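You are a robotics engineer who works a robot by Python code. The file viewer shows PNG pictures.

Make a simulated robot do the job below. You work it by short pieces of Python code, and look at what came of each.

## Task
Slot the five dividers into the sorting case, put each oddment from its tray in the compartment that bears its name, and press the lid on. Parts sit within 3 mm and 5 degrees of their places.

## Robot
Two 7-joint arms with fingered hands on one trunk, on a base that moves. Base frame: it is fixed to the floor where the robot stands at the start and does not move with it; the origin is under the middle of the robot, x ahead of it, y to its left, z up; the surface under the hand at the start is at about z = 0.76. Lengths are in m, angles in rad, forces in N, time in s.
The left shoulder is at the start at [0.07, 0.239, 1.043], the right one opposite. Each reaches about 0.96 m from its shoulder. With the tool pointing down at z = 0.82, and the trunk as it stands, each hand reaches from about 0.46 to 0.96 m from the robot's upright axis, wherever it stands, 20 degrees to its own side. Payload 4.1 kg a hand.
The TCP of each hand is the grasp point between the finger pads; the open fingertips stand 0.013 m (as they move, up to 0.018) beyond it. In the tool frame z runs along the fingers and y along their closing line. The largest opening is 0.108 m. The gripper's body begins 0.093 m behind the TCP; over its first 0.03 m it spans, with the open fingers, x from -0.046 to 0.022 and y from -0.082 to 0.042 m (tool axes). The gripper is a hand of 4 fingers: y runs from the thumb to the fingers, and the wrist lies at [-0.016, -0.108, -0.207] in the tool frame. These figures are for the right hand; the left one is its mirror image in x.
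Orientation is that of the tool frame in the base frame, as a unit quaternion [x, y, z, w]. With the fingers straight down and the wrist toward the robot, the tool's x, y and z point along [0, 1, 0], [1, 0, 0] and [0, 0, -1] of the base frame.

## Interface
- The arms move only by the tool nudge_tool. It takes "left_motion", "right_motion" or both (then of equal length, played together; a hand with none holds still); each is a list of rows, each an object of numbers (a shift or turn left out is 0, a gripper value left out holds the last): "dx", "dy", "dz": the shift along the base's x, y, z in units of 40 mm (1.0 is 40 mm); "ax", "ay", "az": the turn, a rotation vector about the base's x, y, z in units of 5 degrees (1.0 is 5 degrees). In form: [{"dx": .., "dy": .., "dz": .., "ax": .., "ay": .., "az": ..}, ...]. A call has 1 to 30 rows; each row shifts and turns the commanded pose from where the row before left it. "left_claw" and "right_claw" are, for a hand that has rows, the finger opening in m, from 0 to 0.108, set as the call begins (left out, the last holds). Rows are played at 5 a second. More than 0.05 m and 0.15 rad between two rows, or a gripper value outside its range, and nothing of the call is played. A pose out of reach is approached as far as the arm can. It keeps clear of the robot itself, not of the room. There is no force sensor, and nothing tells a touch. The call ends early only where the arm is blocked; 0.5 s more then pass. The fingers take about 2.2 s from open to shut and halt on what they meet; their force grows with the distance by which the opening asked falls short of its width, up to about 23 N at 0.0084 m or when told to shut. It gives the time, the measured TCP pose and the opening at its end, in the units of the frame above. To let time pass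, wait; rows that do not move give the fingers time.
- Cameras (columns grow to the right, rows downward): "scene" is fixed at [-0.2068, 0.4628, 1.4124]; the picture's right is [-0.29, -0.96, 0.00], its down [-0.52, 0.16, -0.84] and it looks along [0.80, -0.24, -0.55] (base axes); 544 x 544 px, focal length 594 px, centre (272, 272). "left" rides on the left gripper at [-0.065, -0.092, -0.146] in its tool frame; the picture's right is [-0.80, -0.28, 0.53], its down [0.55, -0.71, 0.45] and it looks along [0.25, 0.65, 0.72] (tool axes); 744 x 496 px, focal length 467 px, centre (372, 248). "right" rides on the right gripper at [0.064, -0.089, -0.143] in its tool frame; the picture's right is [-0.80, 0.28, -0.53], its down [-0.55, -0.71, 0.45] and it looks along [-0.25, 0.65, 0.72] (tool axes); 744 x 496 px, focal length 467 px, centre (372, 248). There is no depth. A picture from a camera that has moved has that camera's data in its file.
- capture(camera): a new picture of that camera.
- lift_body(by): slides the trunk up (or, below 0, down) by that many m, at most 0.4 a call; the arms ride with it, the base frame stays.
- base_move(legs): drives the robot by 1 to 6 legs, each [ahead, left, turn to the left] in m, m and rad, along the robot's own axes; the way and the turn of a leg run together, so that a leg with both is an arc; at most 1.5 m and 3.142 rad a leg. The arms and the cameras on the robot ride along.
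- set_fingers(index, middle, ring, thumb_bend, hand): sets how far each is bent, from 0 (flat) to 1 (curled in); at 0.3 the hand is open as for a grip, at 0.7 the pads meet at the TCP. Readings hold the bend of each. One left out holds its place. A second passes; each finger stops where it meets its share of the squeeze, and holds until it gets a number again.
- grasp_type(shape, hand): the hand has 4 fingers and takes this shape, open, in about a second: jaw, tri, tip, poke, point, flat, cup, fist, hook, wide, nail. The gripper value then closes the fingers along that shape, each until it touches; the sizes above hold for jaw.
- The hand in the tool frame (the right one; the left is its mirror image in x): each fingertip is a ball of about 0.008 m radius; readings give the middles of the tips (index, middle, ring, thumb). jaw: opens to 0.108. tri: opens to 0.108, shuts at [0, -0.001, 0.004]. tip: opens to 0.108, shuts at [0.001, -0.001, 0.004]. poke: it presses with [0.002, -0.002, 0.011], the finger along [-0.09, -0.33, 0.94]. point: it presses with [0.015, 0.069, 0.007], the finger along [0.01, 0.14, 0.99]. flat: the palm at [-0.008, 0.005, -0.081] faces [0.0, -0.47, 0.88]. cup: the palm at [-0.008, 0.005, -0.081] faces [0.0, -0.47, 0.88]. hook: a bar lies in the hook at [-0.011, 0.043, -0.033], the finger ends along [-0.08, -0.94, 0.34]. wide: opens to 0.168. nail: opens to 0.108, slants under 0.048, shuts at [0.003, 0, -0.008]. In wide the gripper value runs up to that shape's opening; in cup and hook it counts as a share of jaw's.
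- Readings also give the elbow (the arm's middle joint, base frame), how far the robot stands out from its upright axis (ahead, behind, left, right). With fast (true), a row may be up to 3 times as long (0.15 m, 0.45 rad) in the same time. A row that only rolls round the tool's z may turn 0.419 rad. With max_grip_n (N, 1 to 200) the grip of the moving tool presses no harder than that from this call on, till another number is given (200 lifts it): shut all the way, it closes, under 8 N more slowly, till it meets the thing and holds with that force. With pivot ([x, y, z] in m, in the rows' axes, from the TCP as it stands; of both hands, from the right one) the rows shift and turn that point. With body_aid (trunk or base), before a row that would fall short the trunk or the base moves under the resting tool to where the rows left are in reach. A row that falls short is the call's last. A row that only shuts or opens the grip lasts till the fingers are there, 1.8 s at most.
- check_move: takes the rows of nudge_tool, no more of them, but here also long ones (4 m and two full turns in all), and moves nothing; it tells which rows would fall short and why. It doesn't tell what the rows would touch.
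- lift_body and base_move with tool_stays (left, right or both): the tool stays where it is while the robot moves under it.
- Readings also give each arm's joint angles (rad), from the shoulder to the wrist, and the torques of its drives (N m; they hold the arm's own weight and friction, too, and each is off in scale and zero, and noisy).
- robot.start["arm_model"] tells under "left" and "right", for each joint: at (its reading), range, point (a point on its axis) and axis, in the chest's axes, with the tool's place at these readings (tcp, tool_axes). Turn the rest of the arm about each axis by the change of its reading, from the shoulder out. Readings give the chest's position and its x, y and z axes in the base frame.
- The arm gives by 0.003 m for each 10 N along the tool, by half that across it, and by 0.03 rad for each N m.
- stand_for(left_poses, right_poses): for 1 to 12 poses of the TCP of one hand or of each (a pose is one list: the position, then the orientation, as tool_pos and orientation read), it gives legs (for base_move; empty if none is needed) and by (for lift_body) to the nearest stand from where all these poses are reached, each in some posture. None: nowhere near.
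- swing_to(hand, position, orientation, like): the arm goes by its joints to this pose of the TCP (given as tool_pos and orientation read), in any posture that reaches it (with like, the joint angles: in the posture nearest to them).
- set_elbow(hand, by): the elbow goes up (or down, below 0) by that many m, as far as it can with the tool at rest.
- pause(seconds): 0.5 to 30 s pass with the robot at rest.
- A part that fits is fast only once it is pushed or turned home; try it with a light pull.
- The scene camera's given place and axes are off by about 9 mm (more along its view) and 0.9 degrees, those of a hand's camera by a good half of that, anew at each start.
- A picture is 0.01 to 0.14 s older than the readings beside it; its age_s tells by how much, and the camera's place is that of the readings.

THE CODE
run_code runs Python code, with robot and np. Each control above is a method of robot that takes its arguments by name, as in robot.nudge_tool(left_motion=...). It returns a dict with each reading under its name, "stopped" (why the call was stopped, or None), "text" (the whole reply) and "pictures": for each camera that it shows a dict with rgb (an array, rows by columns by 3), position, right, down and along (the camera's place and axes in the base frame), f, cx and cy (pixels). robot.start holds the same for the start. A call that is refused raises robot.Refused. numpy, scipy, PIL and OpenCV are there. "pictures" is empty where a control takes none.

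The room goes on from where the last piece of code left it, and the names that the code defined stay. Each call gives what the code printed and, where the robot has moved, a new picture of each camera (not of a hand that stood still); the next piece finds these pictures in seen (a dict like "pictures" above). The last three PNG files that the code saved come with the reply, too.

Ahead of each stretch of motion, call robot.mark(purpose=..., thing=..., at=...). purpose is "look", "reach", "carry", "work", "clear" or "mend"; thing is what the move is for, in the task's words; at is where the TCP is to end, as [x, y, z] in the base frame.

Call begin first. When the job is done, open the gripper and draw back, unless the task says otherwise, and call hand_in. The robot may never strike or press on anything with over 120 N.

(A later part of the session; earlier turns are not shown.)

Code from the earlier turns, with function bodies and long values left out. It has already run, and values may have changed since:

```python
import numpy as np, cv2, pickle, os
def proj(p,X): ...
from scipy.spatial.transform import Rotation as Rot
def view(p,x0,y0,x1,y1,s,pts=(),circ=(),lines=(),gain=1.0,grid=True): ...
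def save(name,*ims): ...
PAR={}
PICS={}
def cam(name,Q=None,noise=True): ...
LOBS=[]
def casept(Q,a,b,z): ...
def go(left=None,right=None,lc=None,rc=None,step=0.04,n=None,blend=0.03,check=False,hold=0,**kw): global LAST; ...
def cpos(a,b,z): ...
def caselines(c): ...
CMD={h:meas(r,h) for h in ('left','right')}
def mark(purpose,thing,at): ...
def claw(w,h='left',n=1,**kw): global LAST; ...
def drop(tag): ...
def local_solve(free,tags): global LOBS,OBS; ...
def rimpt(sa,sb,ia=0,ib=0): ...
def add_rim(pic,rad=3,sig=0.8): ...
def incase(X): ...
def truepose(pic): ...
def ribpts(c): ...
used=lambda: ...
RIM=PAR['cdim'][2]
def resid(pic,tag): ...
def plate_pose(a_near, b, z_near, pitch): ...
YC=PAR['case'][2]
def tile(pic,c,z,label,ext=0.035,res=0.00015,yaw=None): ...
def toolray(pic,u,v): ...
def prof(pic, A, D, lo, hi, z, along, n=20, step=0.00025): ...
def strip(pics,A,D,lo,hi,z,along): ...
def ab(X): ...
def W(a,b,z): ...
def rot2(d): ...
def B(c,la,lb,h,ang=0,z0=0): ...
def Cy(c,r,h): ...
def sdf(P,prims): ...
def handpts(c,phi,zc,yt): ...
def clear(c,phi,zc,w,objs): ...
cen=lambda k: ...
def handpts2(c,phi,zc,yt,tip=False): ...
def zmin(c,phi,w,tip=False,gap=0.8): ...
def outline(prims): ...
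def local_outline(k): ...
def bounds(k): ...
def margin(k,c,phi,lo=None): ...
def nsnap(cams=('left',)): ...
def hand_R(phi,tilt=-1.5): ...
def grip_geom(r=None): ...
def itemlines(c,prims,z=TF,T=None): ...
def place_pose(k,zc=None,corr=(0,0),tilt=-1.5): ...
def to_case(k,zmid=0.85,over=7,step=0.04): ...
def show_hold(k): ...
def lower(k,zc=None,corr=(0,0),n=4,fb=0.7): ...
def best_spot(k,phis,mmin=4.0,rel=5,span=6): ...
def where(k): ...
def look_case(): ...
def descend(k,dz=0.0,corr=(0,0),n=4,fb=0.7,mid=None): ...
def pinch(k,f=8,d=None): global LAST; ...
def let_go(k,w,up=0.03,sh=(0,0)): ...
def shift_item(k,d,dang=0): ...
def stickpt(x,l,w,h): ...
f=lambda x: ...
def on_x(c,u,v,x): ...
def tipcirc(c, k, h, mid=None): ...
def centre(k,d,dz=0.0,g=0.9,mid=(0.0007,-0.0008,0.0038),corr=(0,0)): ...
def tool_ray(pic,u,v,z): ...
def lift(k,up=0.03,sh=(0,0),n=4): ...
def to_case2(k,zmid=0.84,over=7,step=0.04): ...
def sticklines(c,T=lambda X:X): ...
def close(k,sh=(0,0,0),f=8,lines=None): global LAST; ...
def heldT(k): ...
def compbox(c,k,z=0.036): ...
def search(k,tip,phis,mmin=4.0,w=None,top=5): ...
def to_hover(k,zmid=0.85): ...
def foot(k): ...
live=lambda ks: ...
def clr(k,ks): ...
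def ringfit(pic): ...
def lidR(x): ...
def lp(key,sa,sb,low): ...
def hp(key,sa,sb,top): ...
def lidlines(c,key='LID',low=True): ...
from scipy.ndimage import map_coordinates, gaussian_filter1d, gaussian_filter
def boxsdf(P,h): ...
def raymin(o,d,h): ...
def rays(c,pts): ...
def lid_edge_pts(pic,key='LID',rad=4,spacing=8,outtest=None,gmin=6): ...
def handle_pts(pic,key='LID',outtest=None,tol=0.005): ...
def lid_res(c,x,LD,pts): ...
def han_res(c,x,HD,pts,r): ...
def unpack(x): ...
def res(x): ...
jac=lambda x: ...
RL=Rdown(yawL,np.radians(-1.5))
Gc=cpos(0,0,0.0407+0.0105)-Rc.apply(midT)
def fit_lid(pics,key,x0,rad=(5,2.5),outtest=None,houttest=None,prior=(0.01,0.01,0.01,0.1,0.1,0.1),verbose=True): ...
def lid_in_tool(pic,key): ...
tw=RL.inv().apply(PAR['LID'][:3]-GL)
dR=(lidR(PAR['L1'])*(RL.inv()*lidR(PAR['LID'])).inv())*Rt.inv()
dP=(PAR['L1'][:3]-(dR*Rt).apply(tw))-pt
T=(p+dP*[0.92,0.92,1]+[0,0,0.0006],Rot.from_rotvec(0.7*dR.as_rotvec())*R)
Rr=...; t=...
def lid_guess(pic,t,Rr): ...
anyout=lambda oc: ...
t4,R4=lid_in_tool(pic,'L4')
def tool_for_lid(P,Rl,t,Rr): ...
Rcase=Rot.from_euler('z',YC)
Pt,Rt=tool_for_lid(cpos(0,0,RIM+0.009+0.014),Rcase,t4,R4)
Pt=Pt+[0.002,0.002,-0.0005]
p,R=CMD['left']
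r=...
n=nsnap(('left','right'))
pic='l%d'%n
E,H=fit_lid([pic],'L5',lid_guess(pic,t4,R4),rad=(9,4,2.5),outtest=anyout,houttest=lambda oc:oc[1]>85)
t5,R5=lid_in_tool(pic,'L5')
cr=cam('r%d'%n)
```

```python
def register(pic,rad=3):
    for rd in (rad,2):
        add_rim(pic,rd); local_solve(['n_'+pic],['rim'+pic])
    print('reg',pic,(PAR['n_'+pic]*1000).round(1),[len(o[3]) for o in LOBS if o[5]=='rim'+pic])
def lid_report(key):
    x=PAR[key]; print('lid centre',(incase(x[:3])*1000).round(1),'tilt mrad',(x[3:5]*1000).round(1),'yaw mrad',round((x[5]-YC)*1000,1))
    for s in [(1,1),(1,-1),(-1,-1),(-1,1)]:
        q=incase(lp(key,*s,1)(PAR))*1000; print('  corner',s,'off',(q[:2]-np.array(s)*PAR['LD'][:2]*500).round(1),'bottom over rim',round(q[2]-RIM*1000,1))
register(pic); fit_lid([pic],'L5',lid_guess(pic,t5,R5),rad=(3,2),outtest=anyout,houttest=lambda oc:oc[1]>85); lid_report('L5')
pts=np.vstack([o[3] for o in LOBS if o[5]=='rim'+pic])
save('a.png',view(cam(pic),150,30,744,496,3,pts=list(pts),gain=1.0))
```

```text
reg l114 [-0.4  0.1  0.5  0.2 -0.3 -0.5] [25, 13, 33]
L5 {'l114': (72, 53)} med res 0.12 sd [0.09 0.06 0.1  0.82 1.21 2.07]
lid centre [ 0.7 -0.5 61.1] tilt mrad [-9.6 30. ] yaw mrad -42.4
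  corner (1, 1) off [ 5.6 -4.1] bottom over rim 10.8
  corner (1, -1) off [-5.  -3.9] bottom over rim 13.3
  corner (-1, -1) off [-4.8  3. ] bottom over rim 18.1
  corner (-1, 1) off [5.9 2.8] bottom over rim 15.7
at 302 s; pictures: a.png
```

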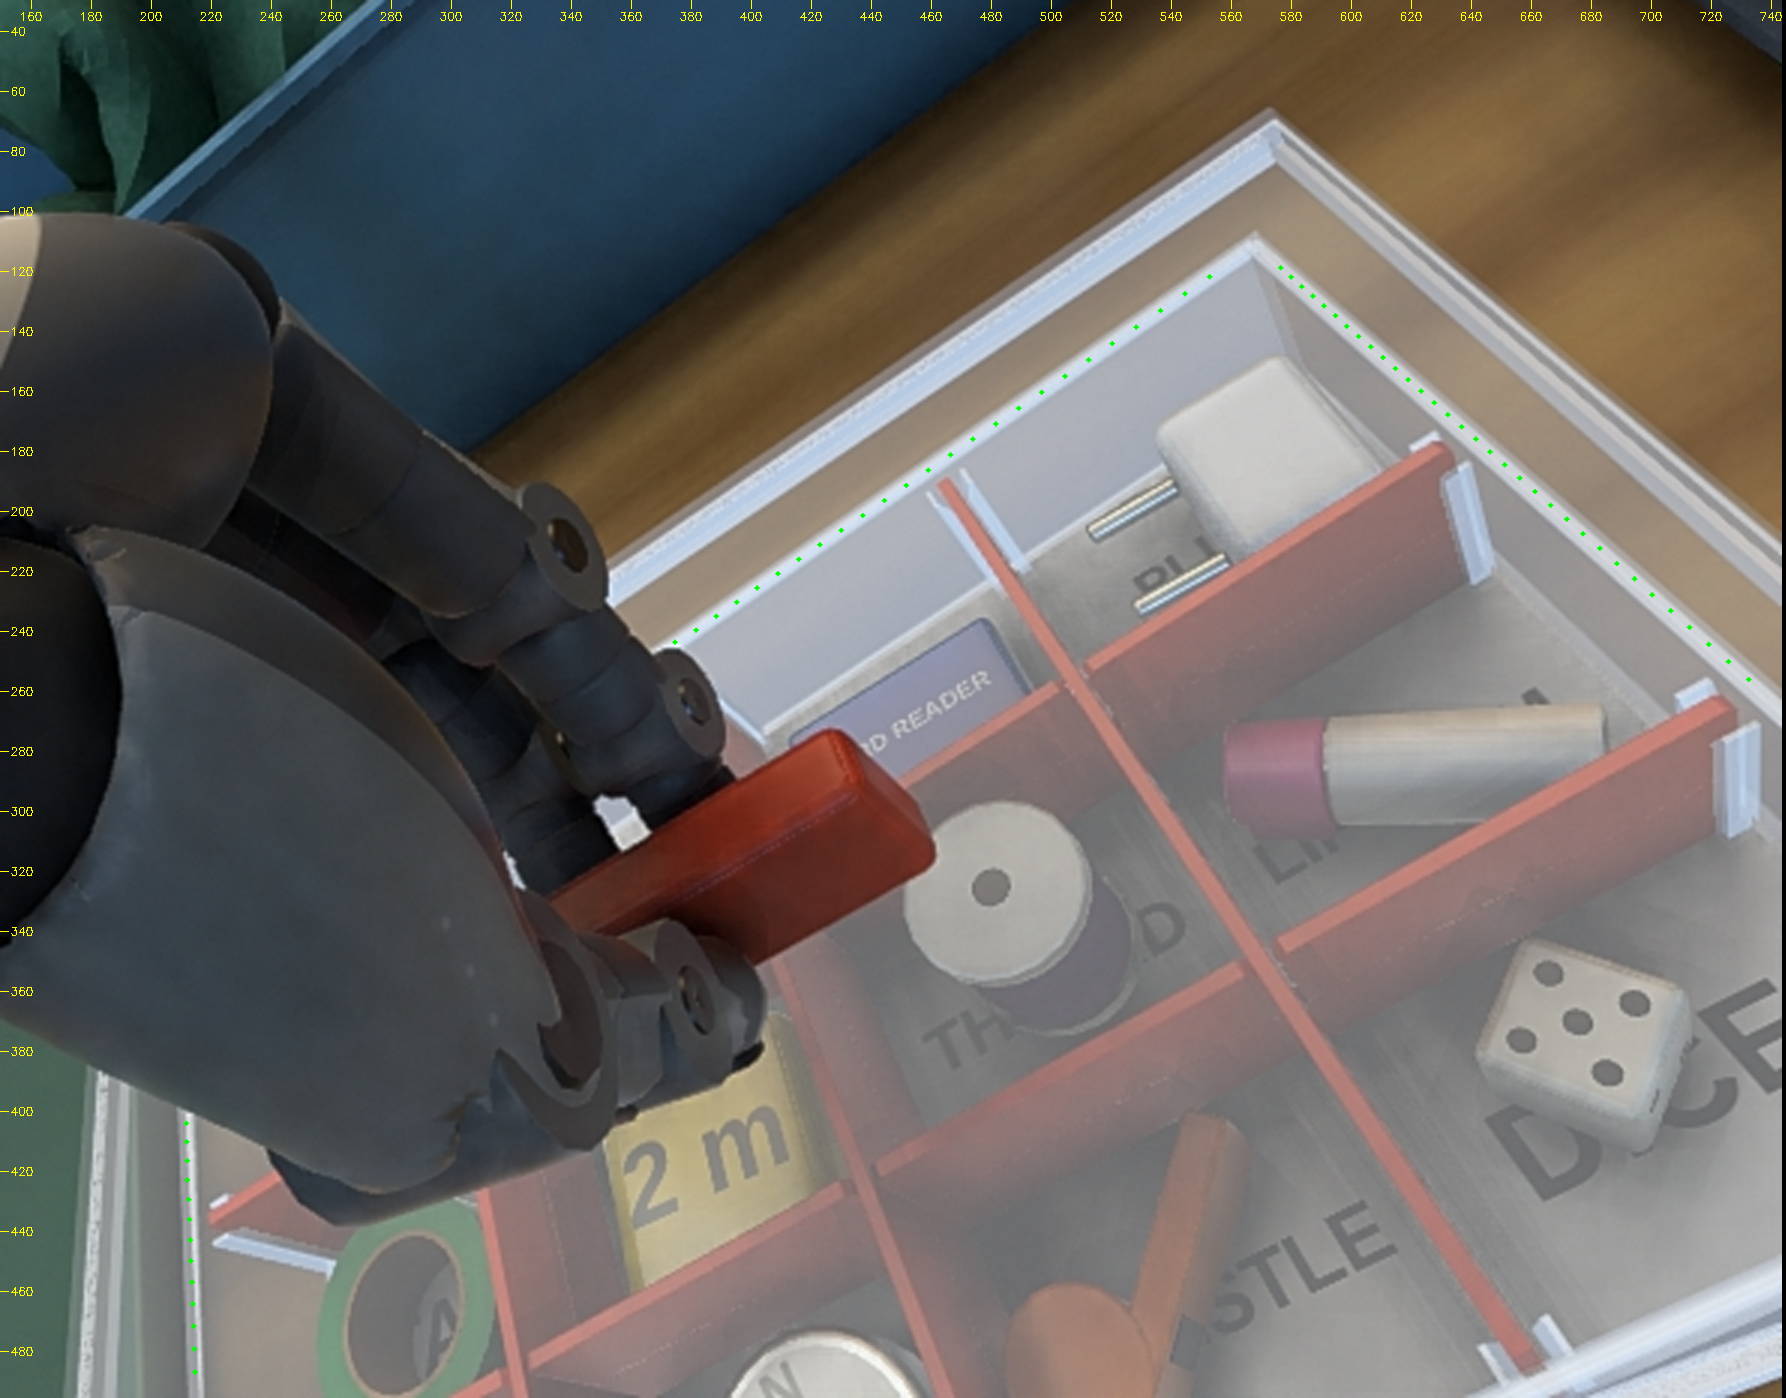

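```python
def lid_move(key,gap,g=1.0,gr=1.0,n=4,aim=(0,0),**kw):
    x=PAR[key]; Rl=lidR(x); dR=Rot.from_rotvec(gr*(Rcase*Rl.inv()).as_rotvec()); Pn=cpos(aim[0]/1000,aim[1]/1000,RIM+PAR['LD'][2]+gap); Pn[:2]=x[:2]+g*(Pn[:2]-x[:2])
    pt,Rt=truepose(LIDPIC); dp=Pn+dR.apply(pt-x[:3])-pt; p,R=CMD['left']
    print('move',(dp*1000).round(1),(dR.as_rotvec()*1000).round(1)); return go(left=[(p+dp,dR*R)],n=n,**kw)
def lid_look(key,t,Rr,rad=(8,4,2)):
    global LIDPIC
    n=nsnap(('left','right')); pic=LIDPIC='l%d'%n; register(pic)
    E,H=fit_lid([pic],key,lid_guess(pic,t,Rr),rad=rad,outtest=anyout,houttest=lambda oc:oc[1]>85); t2,R2=lid_in_tool(pic,key); print('in tool',(t2*1000).round(1),'turned in hand',((R2*Rr.inv()).as_rotvec()*1000).round(1)); lid_report(key)
    pts=np.vstack([o[3] for o in LOBS if o[5]=='rim'+pic]+[E[pic]])
    save('a.png',view(cam(pic),150,30,744,496,3,pts=list(pts),gain=1.0))
    cr=cam('r%d'%n); save('b.png',view(cr,0,0,360,330,4,gain=1.4))
    return t2,R2
LIDPIC=pic; t5,R5=lid_in_tool(pic,'L5')
r=lid_move('L5',0.005,n=6); print(r['left_fingertips'],r['left_joint torques'])
t6,R6=lid_look('L6',t5,R5)
```

```text
move [-1.2 -0.1 -9.5] [ 20.  -24.2  42.4]
left t 304.2 pos [0.6498 0.0656 0.8294] err mm [-2.8 -4.4  2.1] rot err mrad [ 5.1 -6.8 -2. ] grip 0.0069 stopped None
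[[-0.0094, 0.0098, 0.0053], [0.0101, 0.011, 0.0045], [0.0274, -0.0049, -0.0708], [-0.0008, -0.0117, 0.0029]] [18.86, 1.89, 7.78, 9.93, -0.97, 0.29, 0.52]
reg l115 [-0.4 -0.5 -0.1  0.5 -0.4 -0.6] [26, 13, 3]
L6 {'l115': (72, 53)} med res 0.09 sd [0.09 0.06 0.1  0.79 1.17 1.94]
in tool [ 0.2 -0.8 13.8] turned in hand [-0.7  1.9 -8.1]
lid centre [-1.9 -1.5 53.1] tilt mrad [ 2.8 -9.9] yaw mrad 7.3
  corner (1, 1) off [-2.8 -0.8] bottom over rim 7.6
  corner (1, -1) off [-0.9 -0.8] bottom over rim 6.9
  corner (-1, -1) off [-0.9 -2. ] bottom over rim 5.3
  corner (-1, 1) off [-2.7 -2. ] bottom over rim 6.0
at 304 s; pictures: scene, left, a.png, b.png
```

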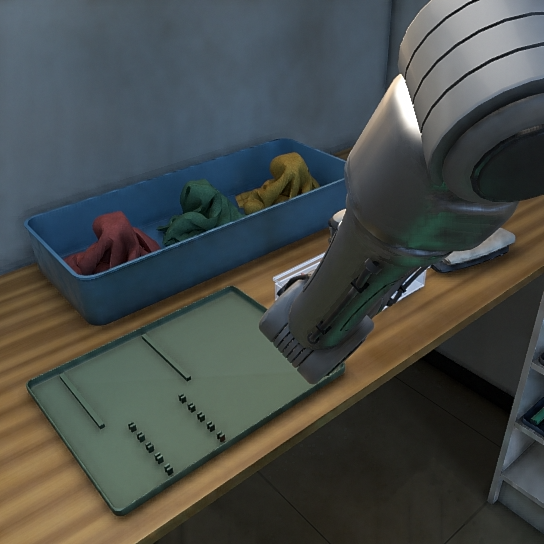

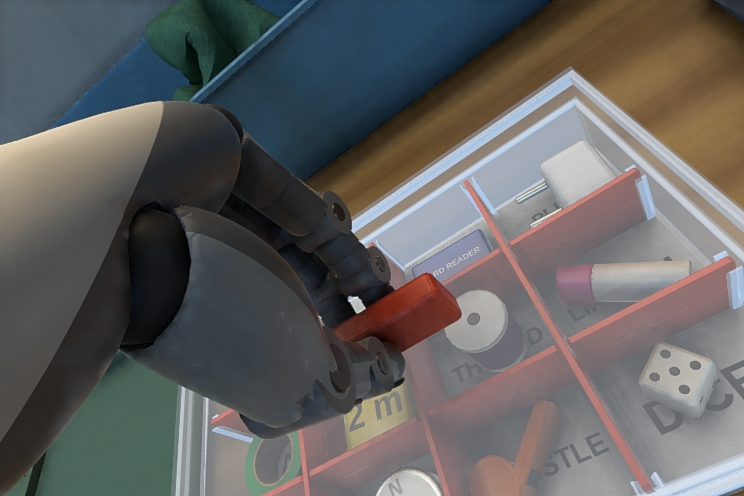

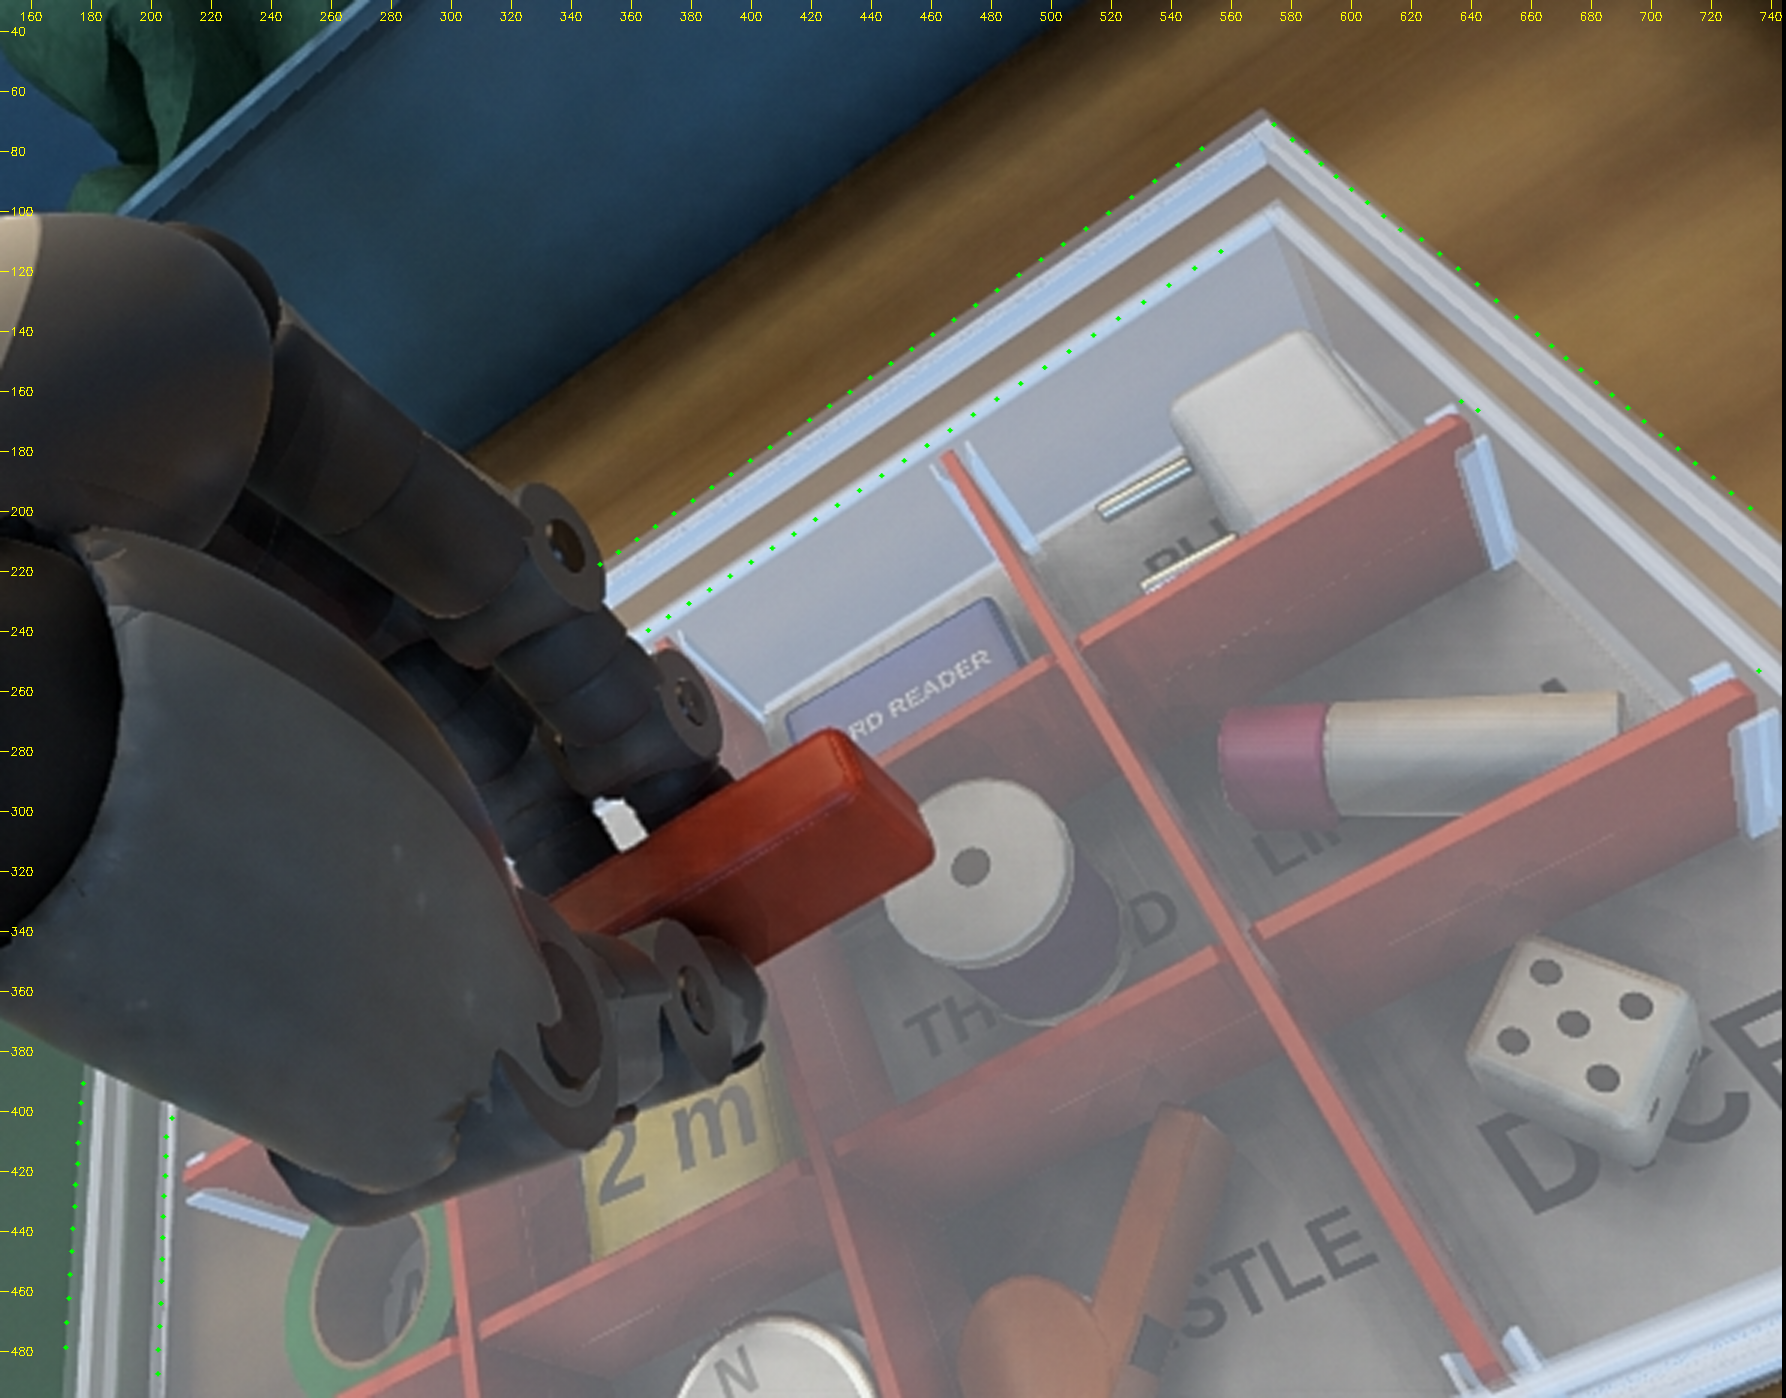

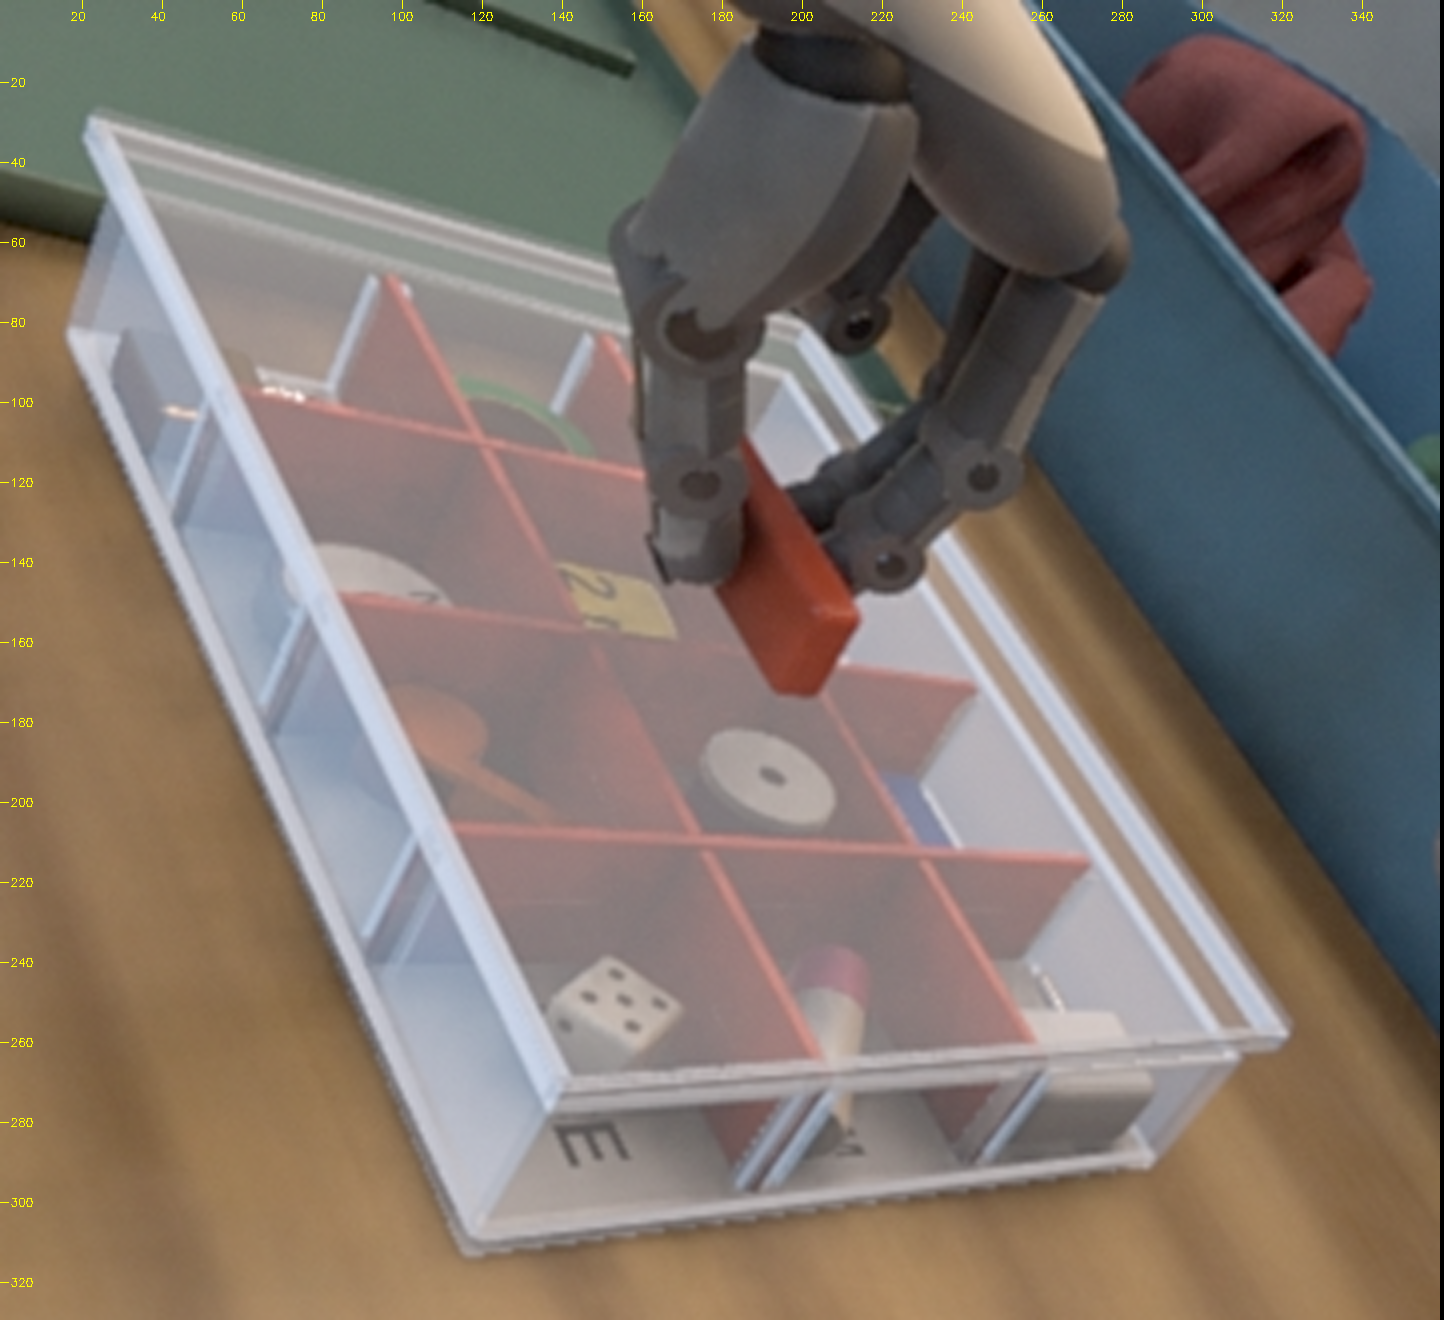

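```python
def ridge2(pic,A,B,wid,chan,rad=3,spacing=8,gmin=2.5,test=None):
    c=cam(pic); im=PICS[pic]['rgb'].astype(np.float32); out=[]; last=None
    side=np.cross(B-A,[0,0,1.]); side/=np.linalg.norm(side)
    for f in np.linspace(0,1,150):
        X=A+f*(B-A)
        if (X-c['position'])@c['along']<0.04: continue
        q=proj(c,X)
        if not(9<q[0]<im.shape[1]-10 and 9<q[1]<im.shape[0]-10) or (last is not None and np.linalg.norm(q-last)<spacing): continue
        last=q; t=proj(c,X+0.003*(B-A))-q; t/=np.linalg.norm(t); nn=np.array([-t[1],t[0]])
        hw=max(1.0,abs((proj(c,X+side*wid/2)-q)@nn)); s=np.arange(-rad-hw-2,rad+hw+2,0.25)
        G=q+s[:,None,None]*nn+np.array([-2,-1,0,1,2])[None,:,None]*t
        pr=np.stack([map_coordinates(im[...,k],[G[...,1],G[...,0]],order=1,mode='nearest').mean(1) for k in range(3)],1)
        d=gaussian_filter1d(pr@chan,2,order=1)*4; x=np.arange(-rad,rad+.01,0.1)
        up,dn=np.interp(x-hw,s,d),-np.interp(x+hw,s,d); sc_=np.sqrt(np.maximum(up,0)*np.maximum(dn,0)); j=sc_.argmax(); col=pr[np.argmin(abs(s-x[j]))]
        if sc_[j]>gmin and 0<j<len(x)-1 and test(col): out.append(q+x[j]*nn)
    return np.array(out).reshape(-1,2)
def add_case(pic,rad=3,rim=(0,1,2,3)):
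    drop('rim'+pic)
    R_=[(rimpt(1,1,0,-.006),rimpt(1,-1,0,.006)),(rimpt(-1,1,0,-.006),rimpt(-1,-1,0,.006)),(rimpt(1,1,-.006),rimpt(-1,1,.006)),(rimpt(1,-1,-.006),rimpt(-1,-1,.006))]
    for i in rim:
        fa,fb=R_[i]; pts=ridge2(pic,fa(PAR),fb(PAR),PAR['rib'][0],np.array([0,.4,.6]),rad,test=lambda col:col[2]>130 and col[2]>0.85*col[0])
        if len(pts)>2: LOBS.append((pic,fa,fb,pts,0.8,'rim'+pic))
    for (A,B) in [((s*0.0247,-0.113),(s*0.0247,0.113)) for s in(-1,1)]+[((-0.069,b),(0.069,b)) for b in(-0.0598,0,0.0598)]:
        fa=lambda Q,A=A:casept(Q,*A,0.036); fb=lambda Q,B=B:casept(Q,*B,0.036)
        pts=ridge2(pic,fa(PAR),fb(PAR),0.0024,np.array([1.,0,0]),rad,gmin=4,test=lambda col:col[0]>150 and col[0]>col[1]+30 and col[1]>80)
        if len(pts)>2: LOBS.append((pic,fa,fb,pts,1.3,'rim'+pic))
def register(pic,rad=3,rim=(0,2,3)):
    for rd in (rad,2):
        add_case(pic,rd,rim); local_solve(['n_'+pic],['rim'+pic])
    print('reg',pic,(PAR['n_'+pic]*1000).round(1),[len(o[3]) for o in LOBS if o[5]=='rim'+pic])
pic='l115'; register(pic); fit_lid([pic],'L6',lid_guess(pic,t6,R6),rad=(3,2),outtest=anyout,houttest=lambda oc:oc[1]>85); lid_report('L6')
pr_='r115'; register(pr_,rim=(0,2))
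x0=PAR['L6'].copy(); E,H=fit_lid([pic,pr_],'L6b',x0,rad=(3,2),outtest=anyout,houttest=lambda oc:oc[1]>85); lid_report('L6b')
save('a.png',view(cam(pic),150,30,744,496,3,pts=list(np.vstack([o[3] for o in LOBS if o[5]=='rim'+pic])),gain=1.0))
save('b.png',view(cam(pr_),0,0,360,330,4.5,lines=lidlines(cam(pr_),'L6'),pts=list(np.vstack([o[3] for o in LOBS if o[5]=='rim'+pr_])),gain=1.4))
```

```text
reg l115 [-0.2 -0.5  1.6 -1.  -2.8 -0.5] [26, 9, 20, 36, 23, 36, 6, 7]
L6 {'l115': (72, 53)} med res 0.09 sd [0.09 0.06 0.1  0.79 1.16 1.93]
lid centre [-0.9 -0.7 52. ] tilt mrad [ 4.9 -9.9] yaw mrad 9.3
  corner (1, 1) off [-2.   0.1] bottom over rim 6.9
  corner (1, -1) off [0.4 0.1] bottom over rim 5.6
  corner (-1, -1) off [ 0.4 -1.4] bottom over rim 4.0
  corner (-1, 1) off [-2.  -1.4] bottom over rim 5.2
reg r115 [ 0.6  0.2  0.   0.   1.  -0.2] [19, 15, 17, 10, 18, 6, 12]
L6b {'l115': (72, 53), 'r115': (96, 27)} med res 0.12 sd [0.07 0.05 0.08 0.66 0.87 1.19]
lid centre [-0.8 -0.7 52. ] tilt mrad [  5.1 -10.3] yaw mrad 8.5
  corner (1, 1) off [-1.8  0. ] bottom over rim 6.9
  corner (1, -1) off [0.3 0. ] bottom over rim 5.6
  corner (-1, -1) off [ 0.3 -1.4] bottom over rim 3.9
  corner (-1, 1) off [-1.8 -1.4] bottom over rim 5.2
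at 304 s; pictures: a.png, b.png
```

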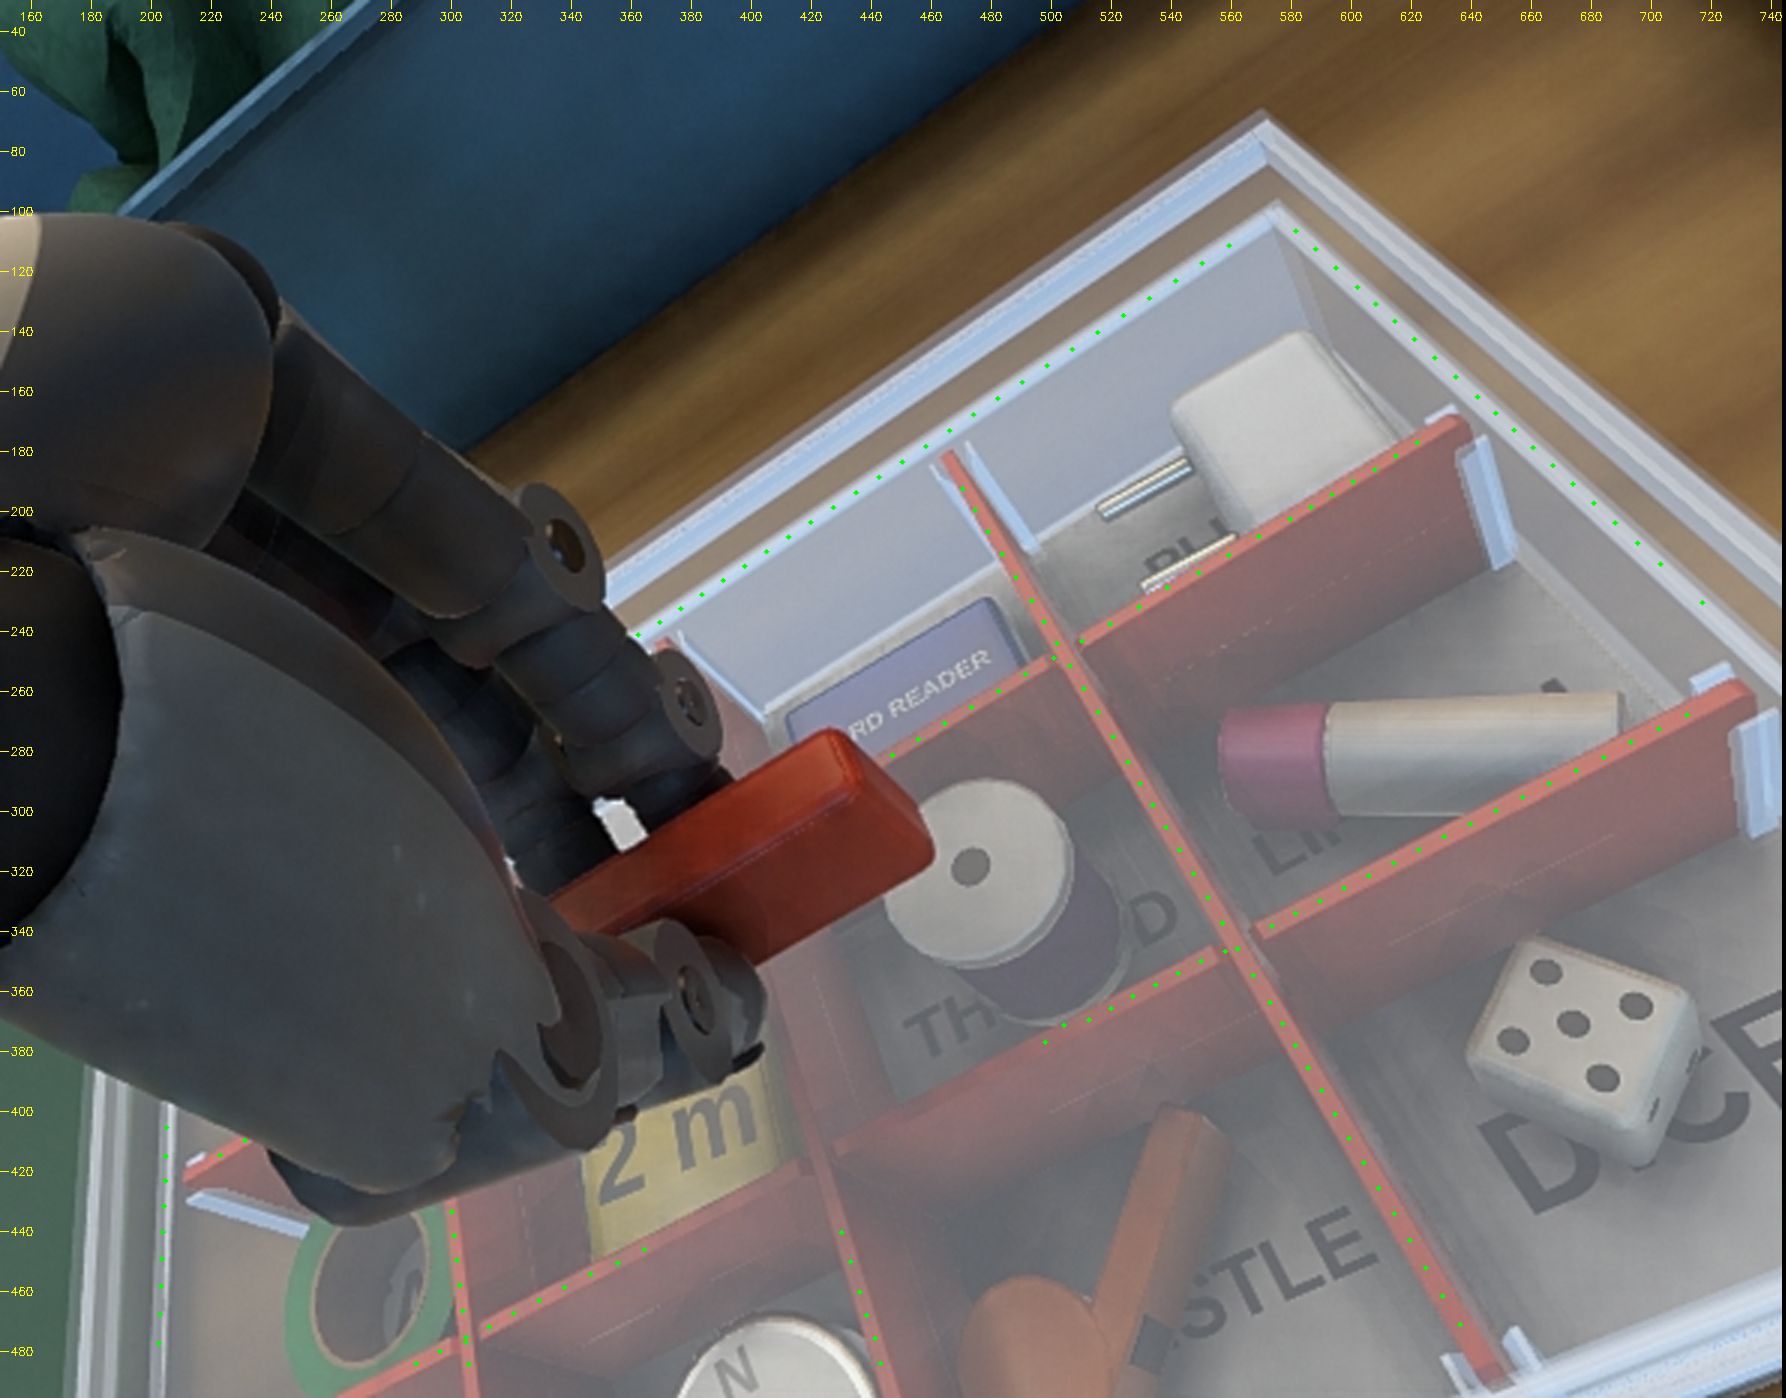

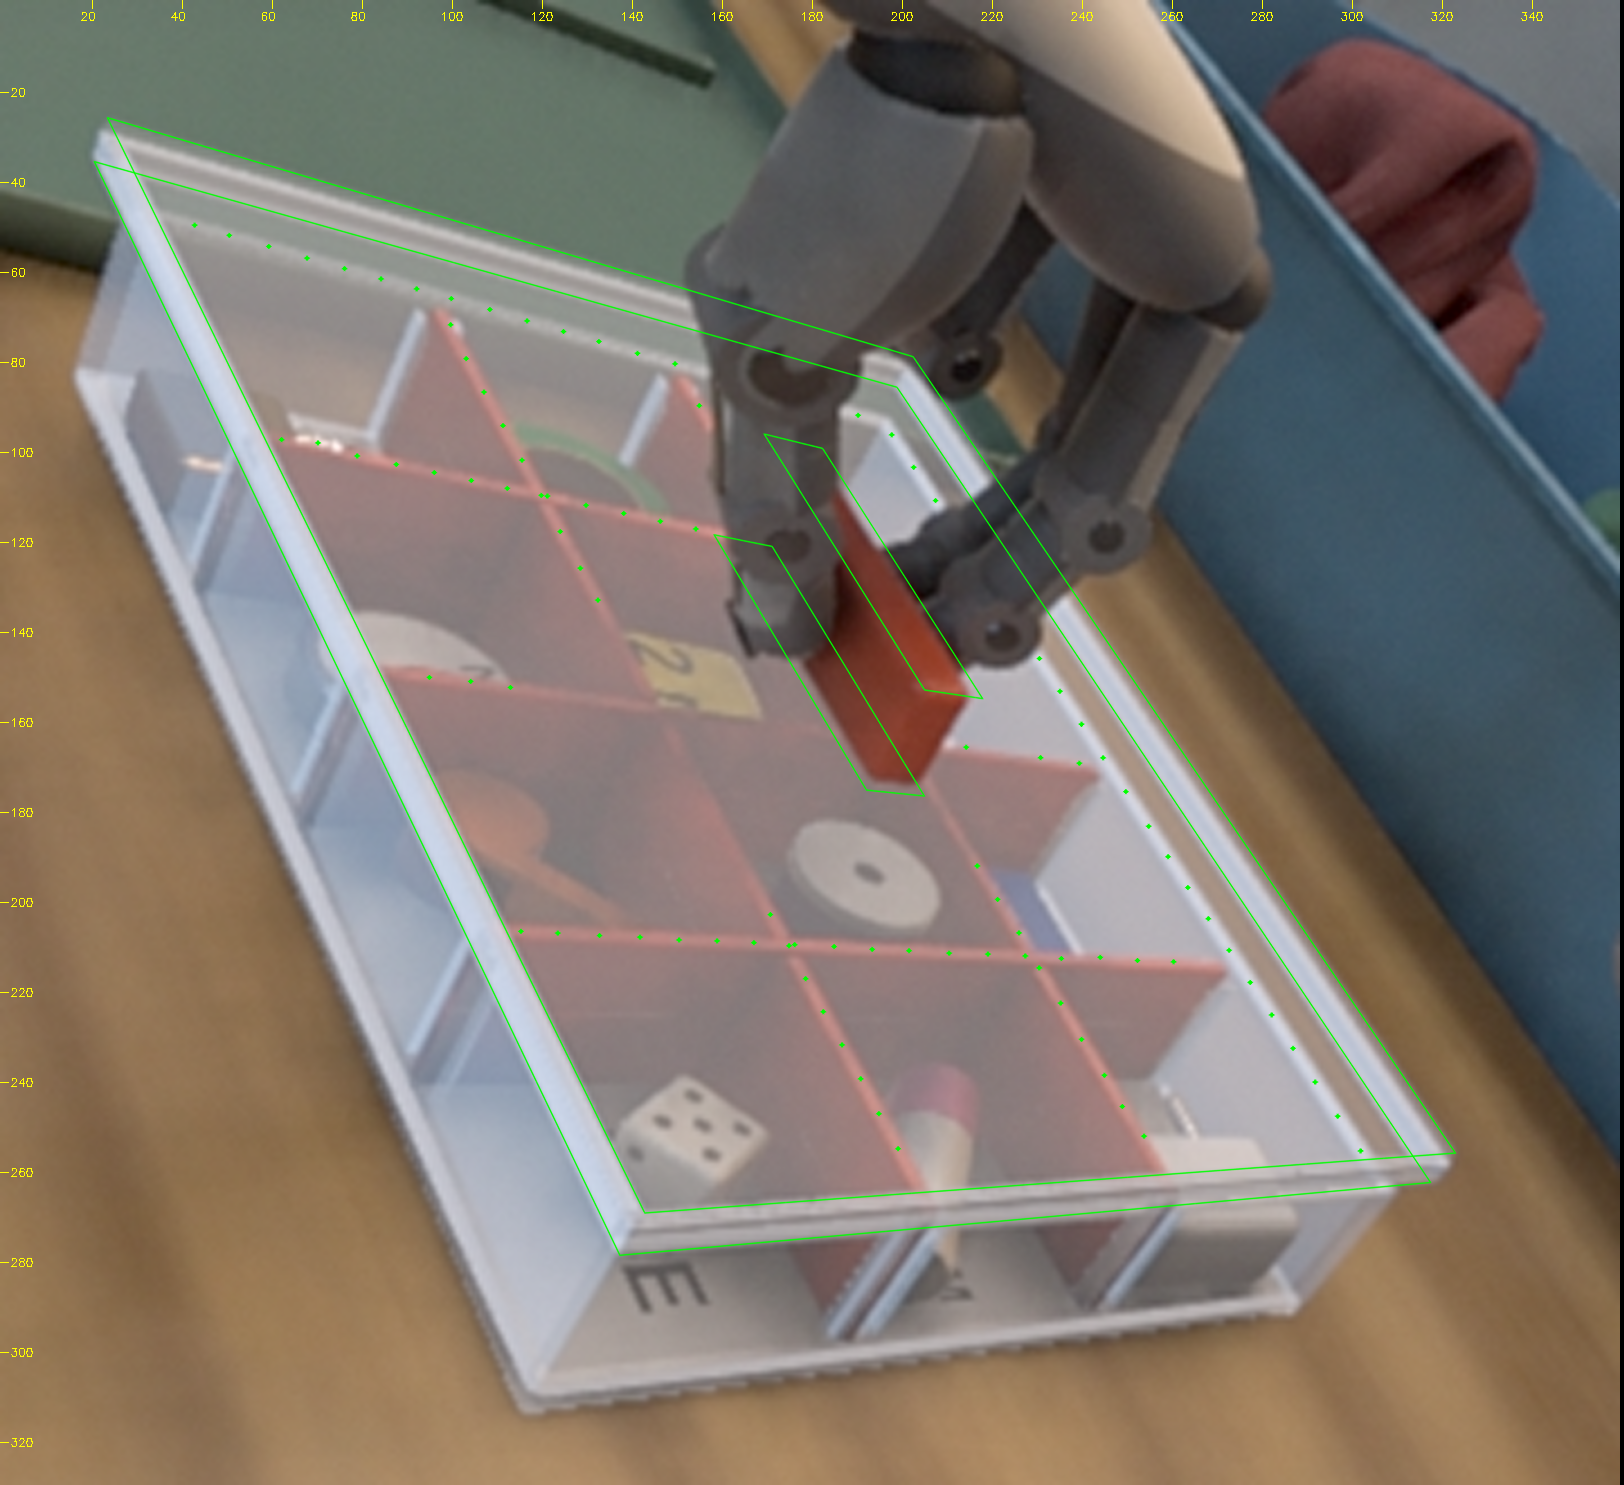

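```python
def lid_look(key,t,Rr,rad=(6,3,2),right=True):
    global LIDPIC
    n=nsnap(('left','right')); pic=LIDPIC='l%d'%n; pr_='r%d'%n; register(pic); register(pr_,rim=(0,2))
    E,H=fit_lid([pic],key,lid_guess(pic,t,Rr),rad=rad,outtest=anyout,houttest=lambda oc:oc[1]>85,verbose=False)
    if right: E,H=fit_lid([pic,pr_],key,PAR[key].copy(),rad=(3,2),outtest=anyout,houttest=lambda oc:oc[1]>85)
    t2,R2=lid_in_tool(pic,key); print('in tool',(t2*1000).round(1),'turned in hand',((R2*Rr.inv()).as_rotvec()*1000).round(1)); lid_report(key)
    pts=np.vstack([o[3] for o in LOBS if o[5]=='rim'+pic]+[E[pic]])
    save('a.png',view(cam(pic),150,30,744,496,2.6,pts=list(pts),gain=1.0))
    save('b.png',view(cam(pr_),0,10,340,330,4.2,gain=1.4))
    return t2,R2
t6,R6=lid_in_tool('l115','L6b')
r=lid_move('L6b',0.0012,n=3,gr=0.85); print(r['left_fingertips'],r['left_joint torques'])
t7,R7=lid_look('L7',t6,R6)
```

```text
move [ 0.6  1.1 -4.2] [-7.5  6.3 -7.2]
left t 305.3 pos [0.6515 0.0691 0.823 ] err mm [-1.7 -2.  -0.1] rot err mrad [  3.8 -12.1  -1.1] grip 0.007 stopped None
[[-0.0101, 0.0105, 0.0045], [0.0101, 0.011, 0.0045], [0.0274, -0.0049, -0.0708], [-0.0008, -0.0117, 0.0029]] [18.88, 1.41, 8.04, 10.12, -0.95, 0.2, 0.51]
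reg l116 [-0.2 -1.   0.9 -0.9 -3.5  0.1] [25, 10, 23, 35, 24, 37, 6, 7]
reg r116 [ 0.6  0.2  0.   0.2  0.9 -0.3] [19, 15, 18, 9, 18, 11]
L7 {'l116': (74, 51), 'r116': (97, 28)} med res 0.1 sd [0.07 0.05 0.08 0.61 0.87 1.07]
in tool [ 0.4 -0.9 13.7] turned in hand [ -1.3   0.4 -10.4]
lid centre [ 1.   0.5 47.4] tilt mrad [-0.6 -6.6] yaw mrad 9.7
  corner (1, 1) off [-0.2  1.3] bottom over rim 1.2
  corner (1, -1) off [2.2 1.3] bottom over rim 1.4
  corner (-1, -1) off [ 2.3 -0.3] bottom over rim 0.3
  corner (-1, 1) off [-0.2 -0.3] bottom over rim 0.2
at 305 s; pictures: scene, left, a.png, b.png
```

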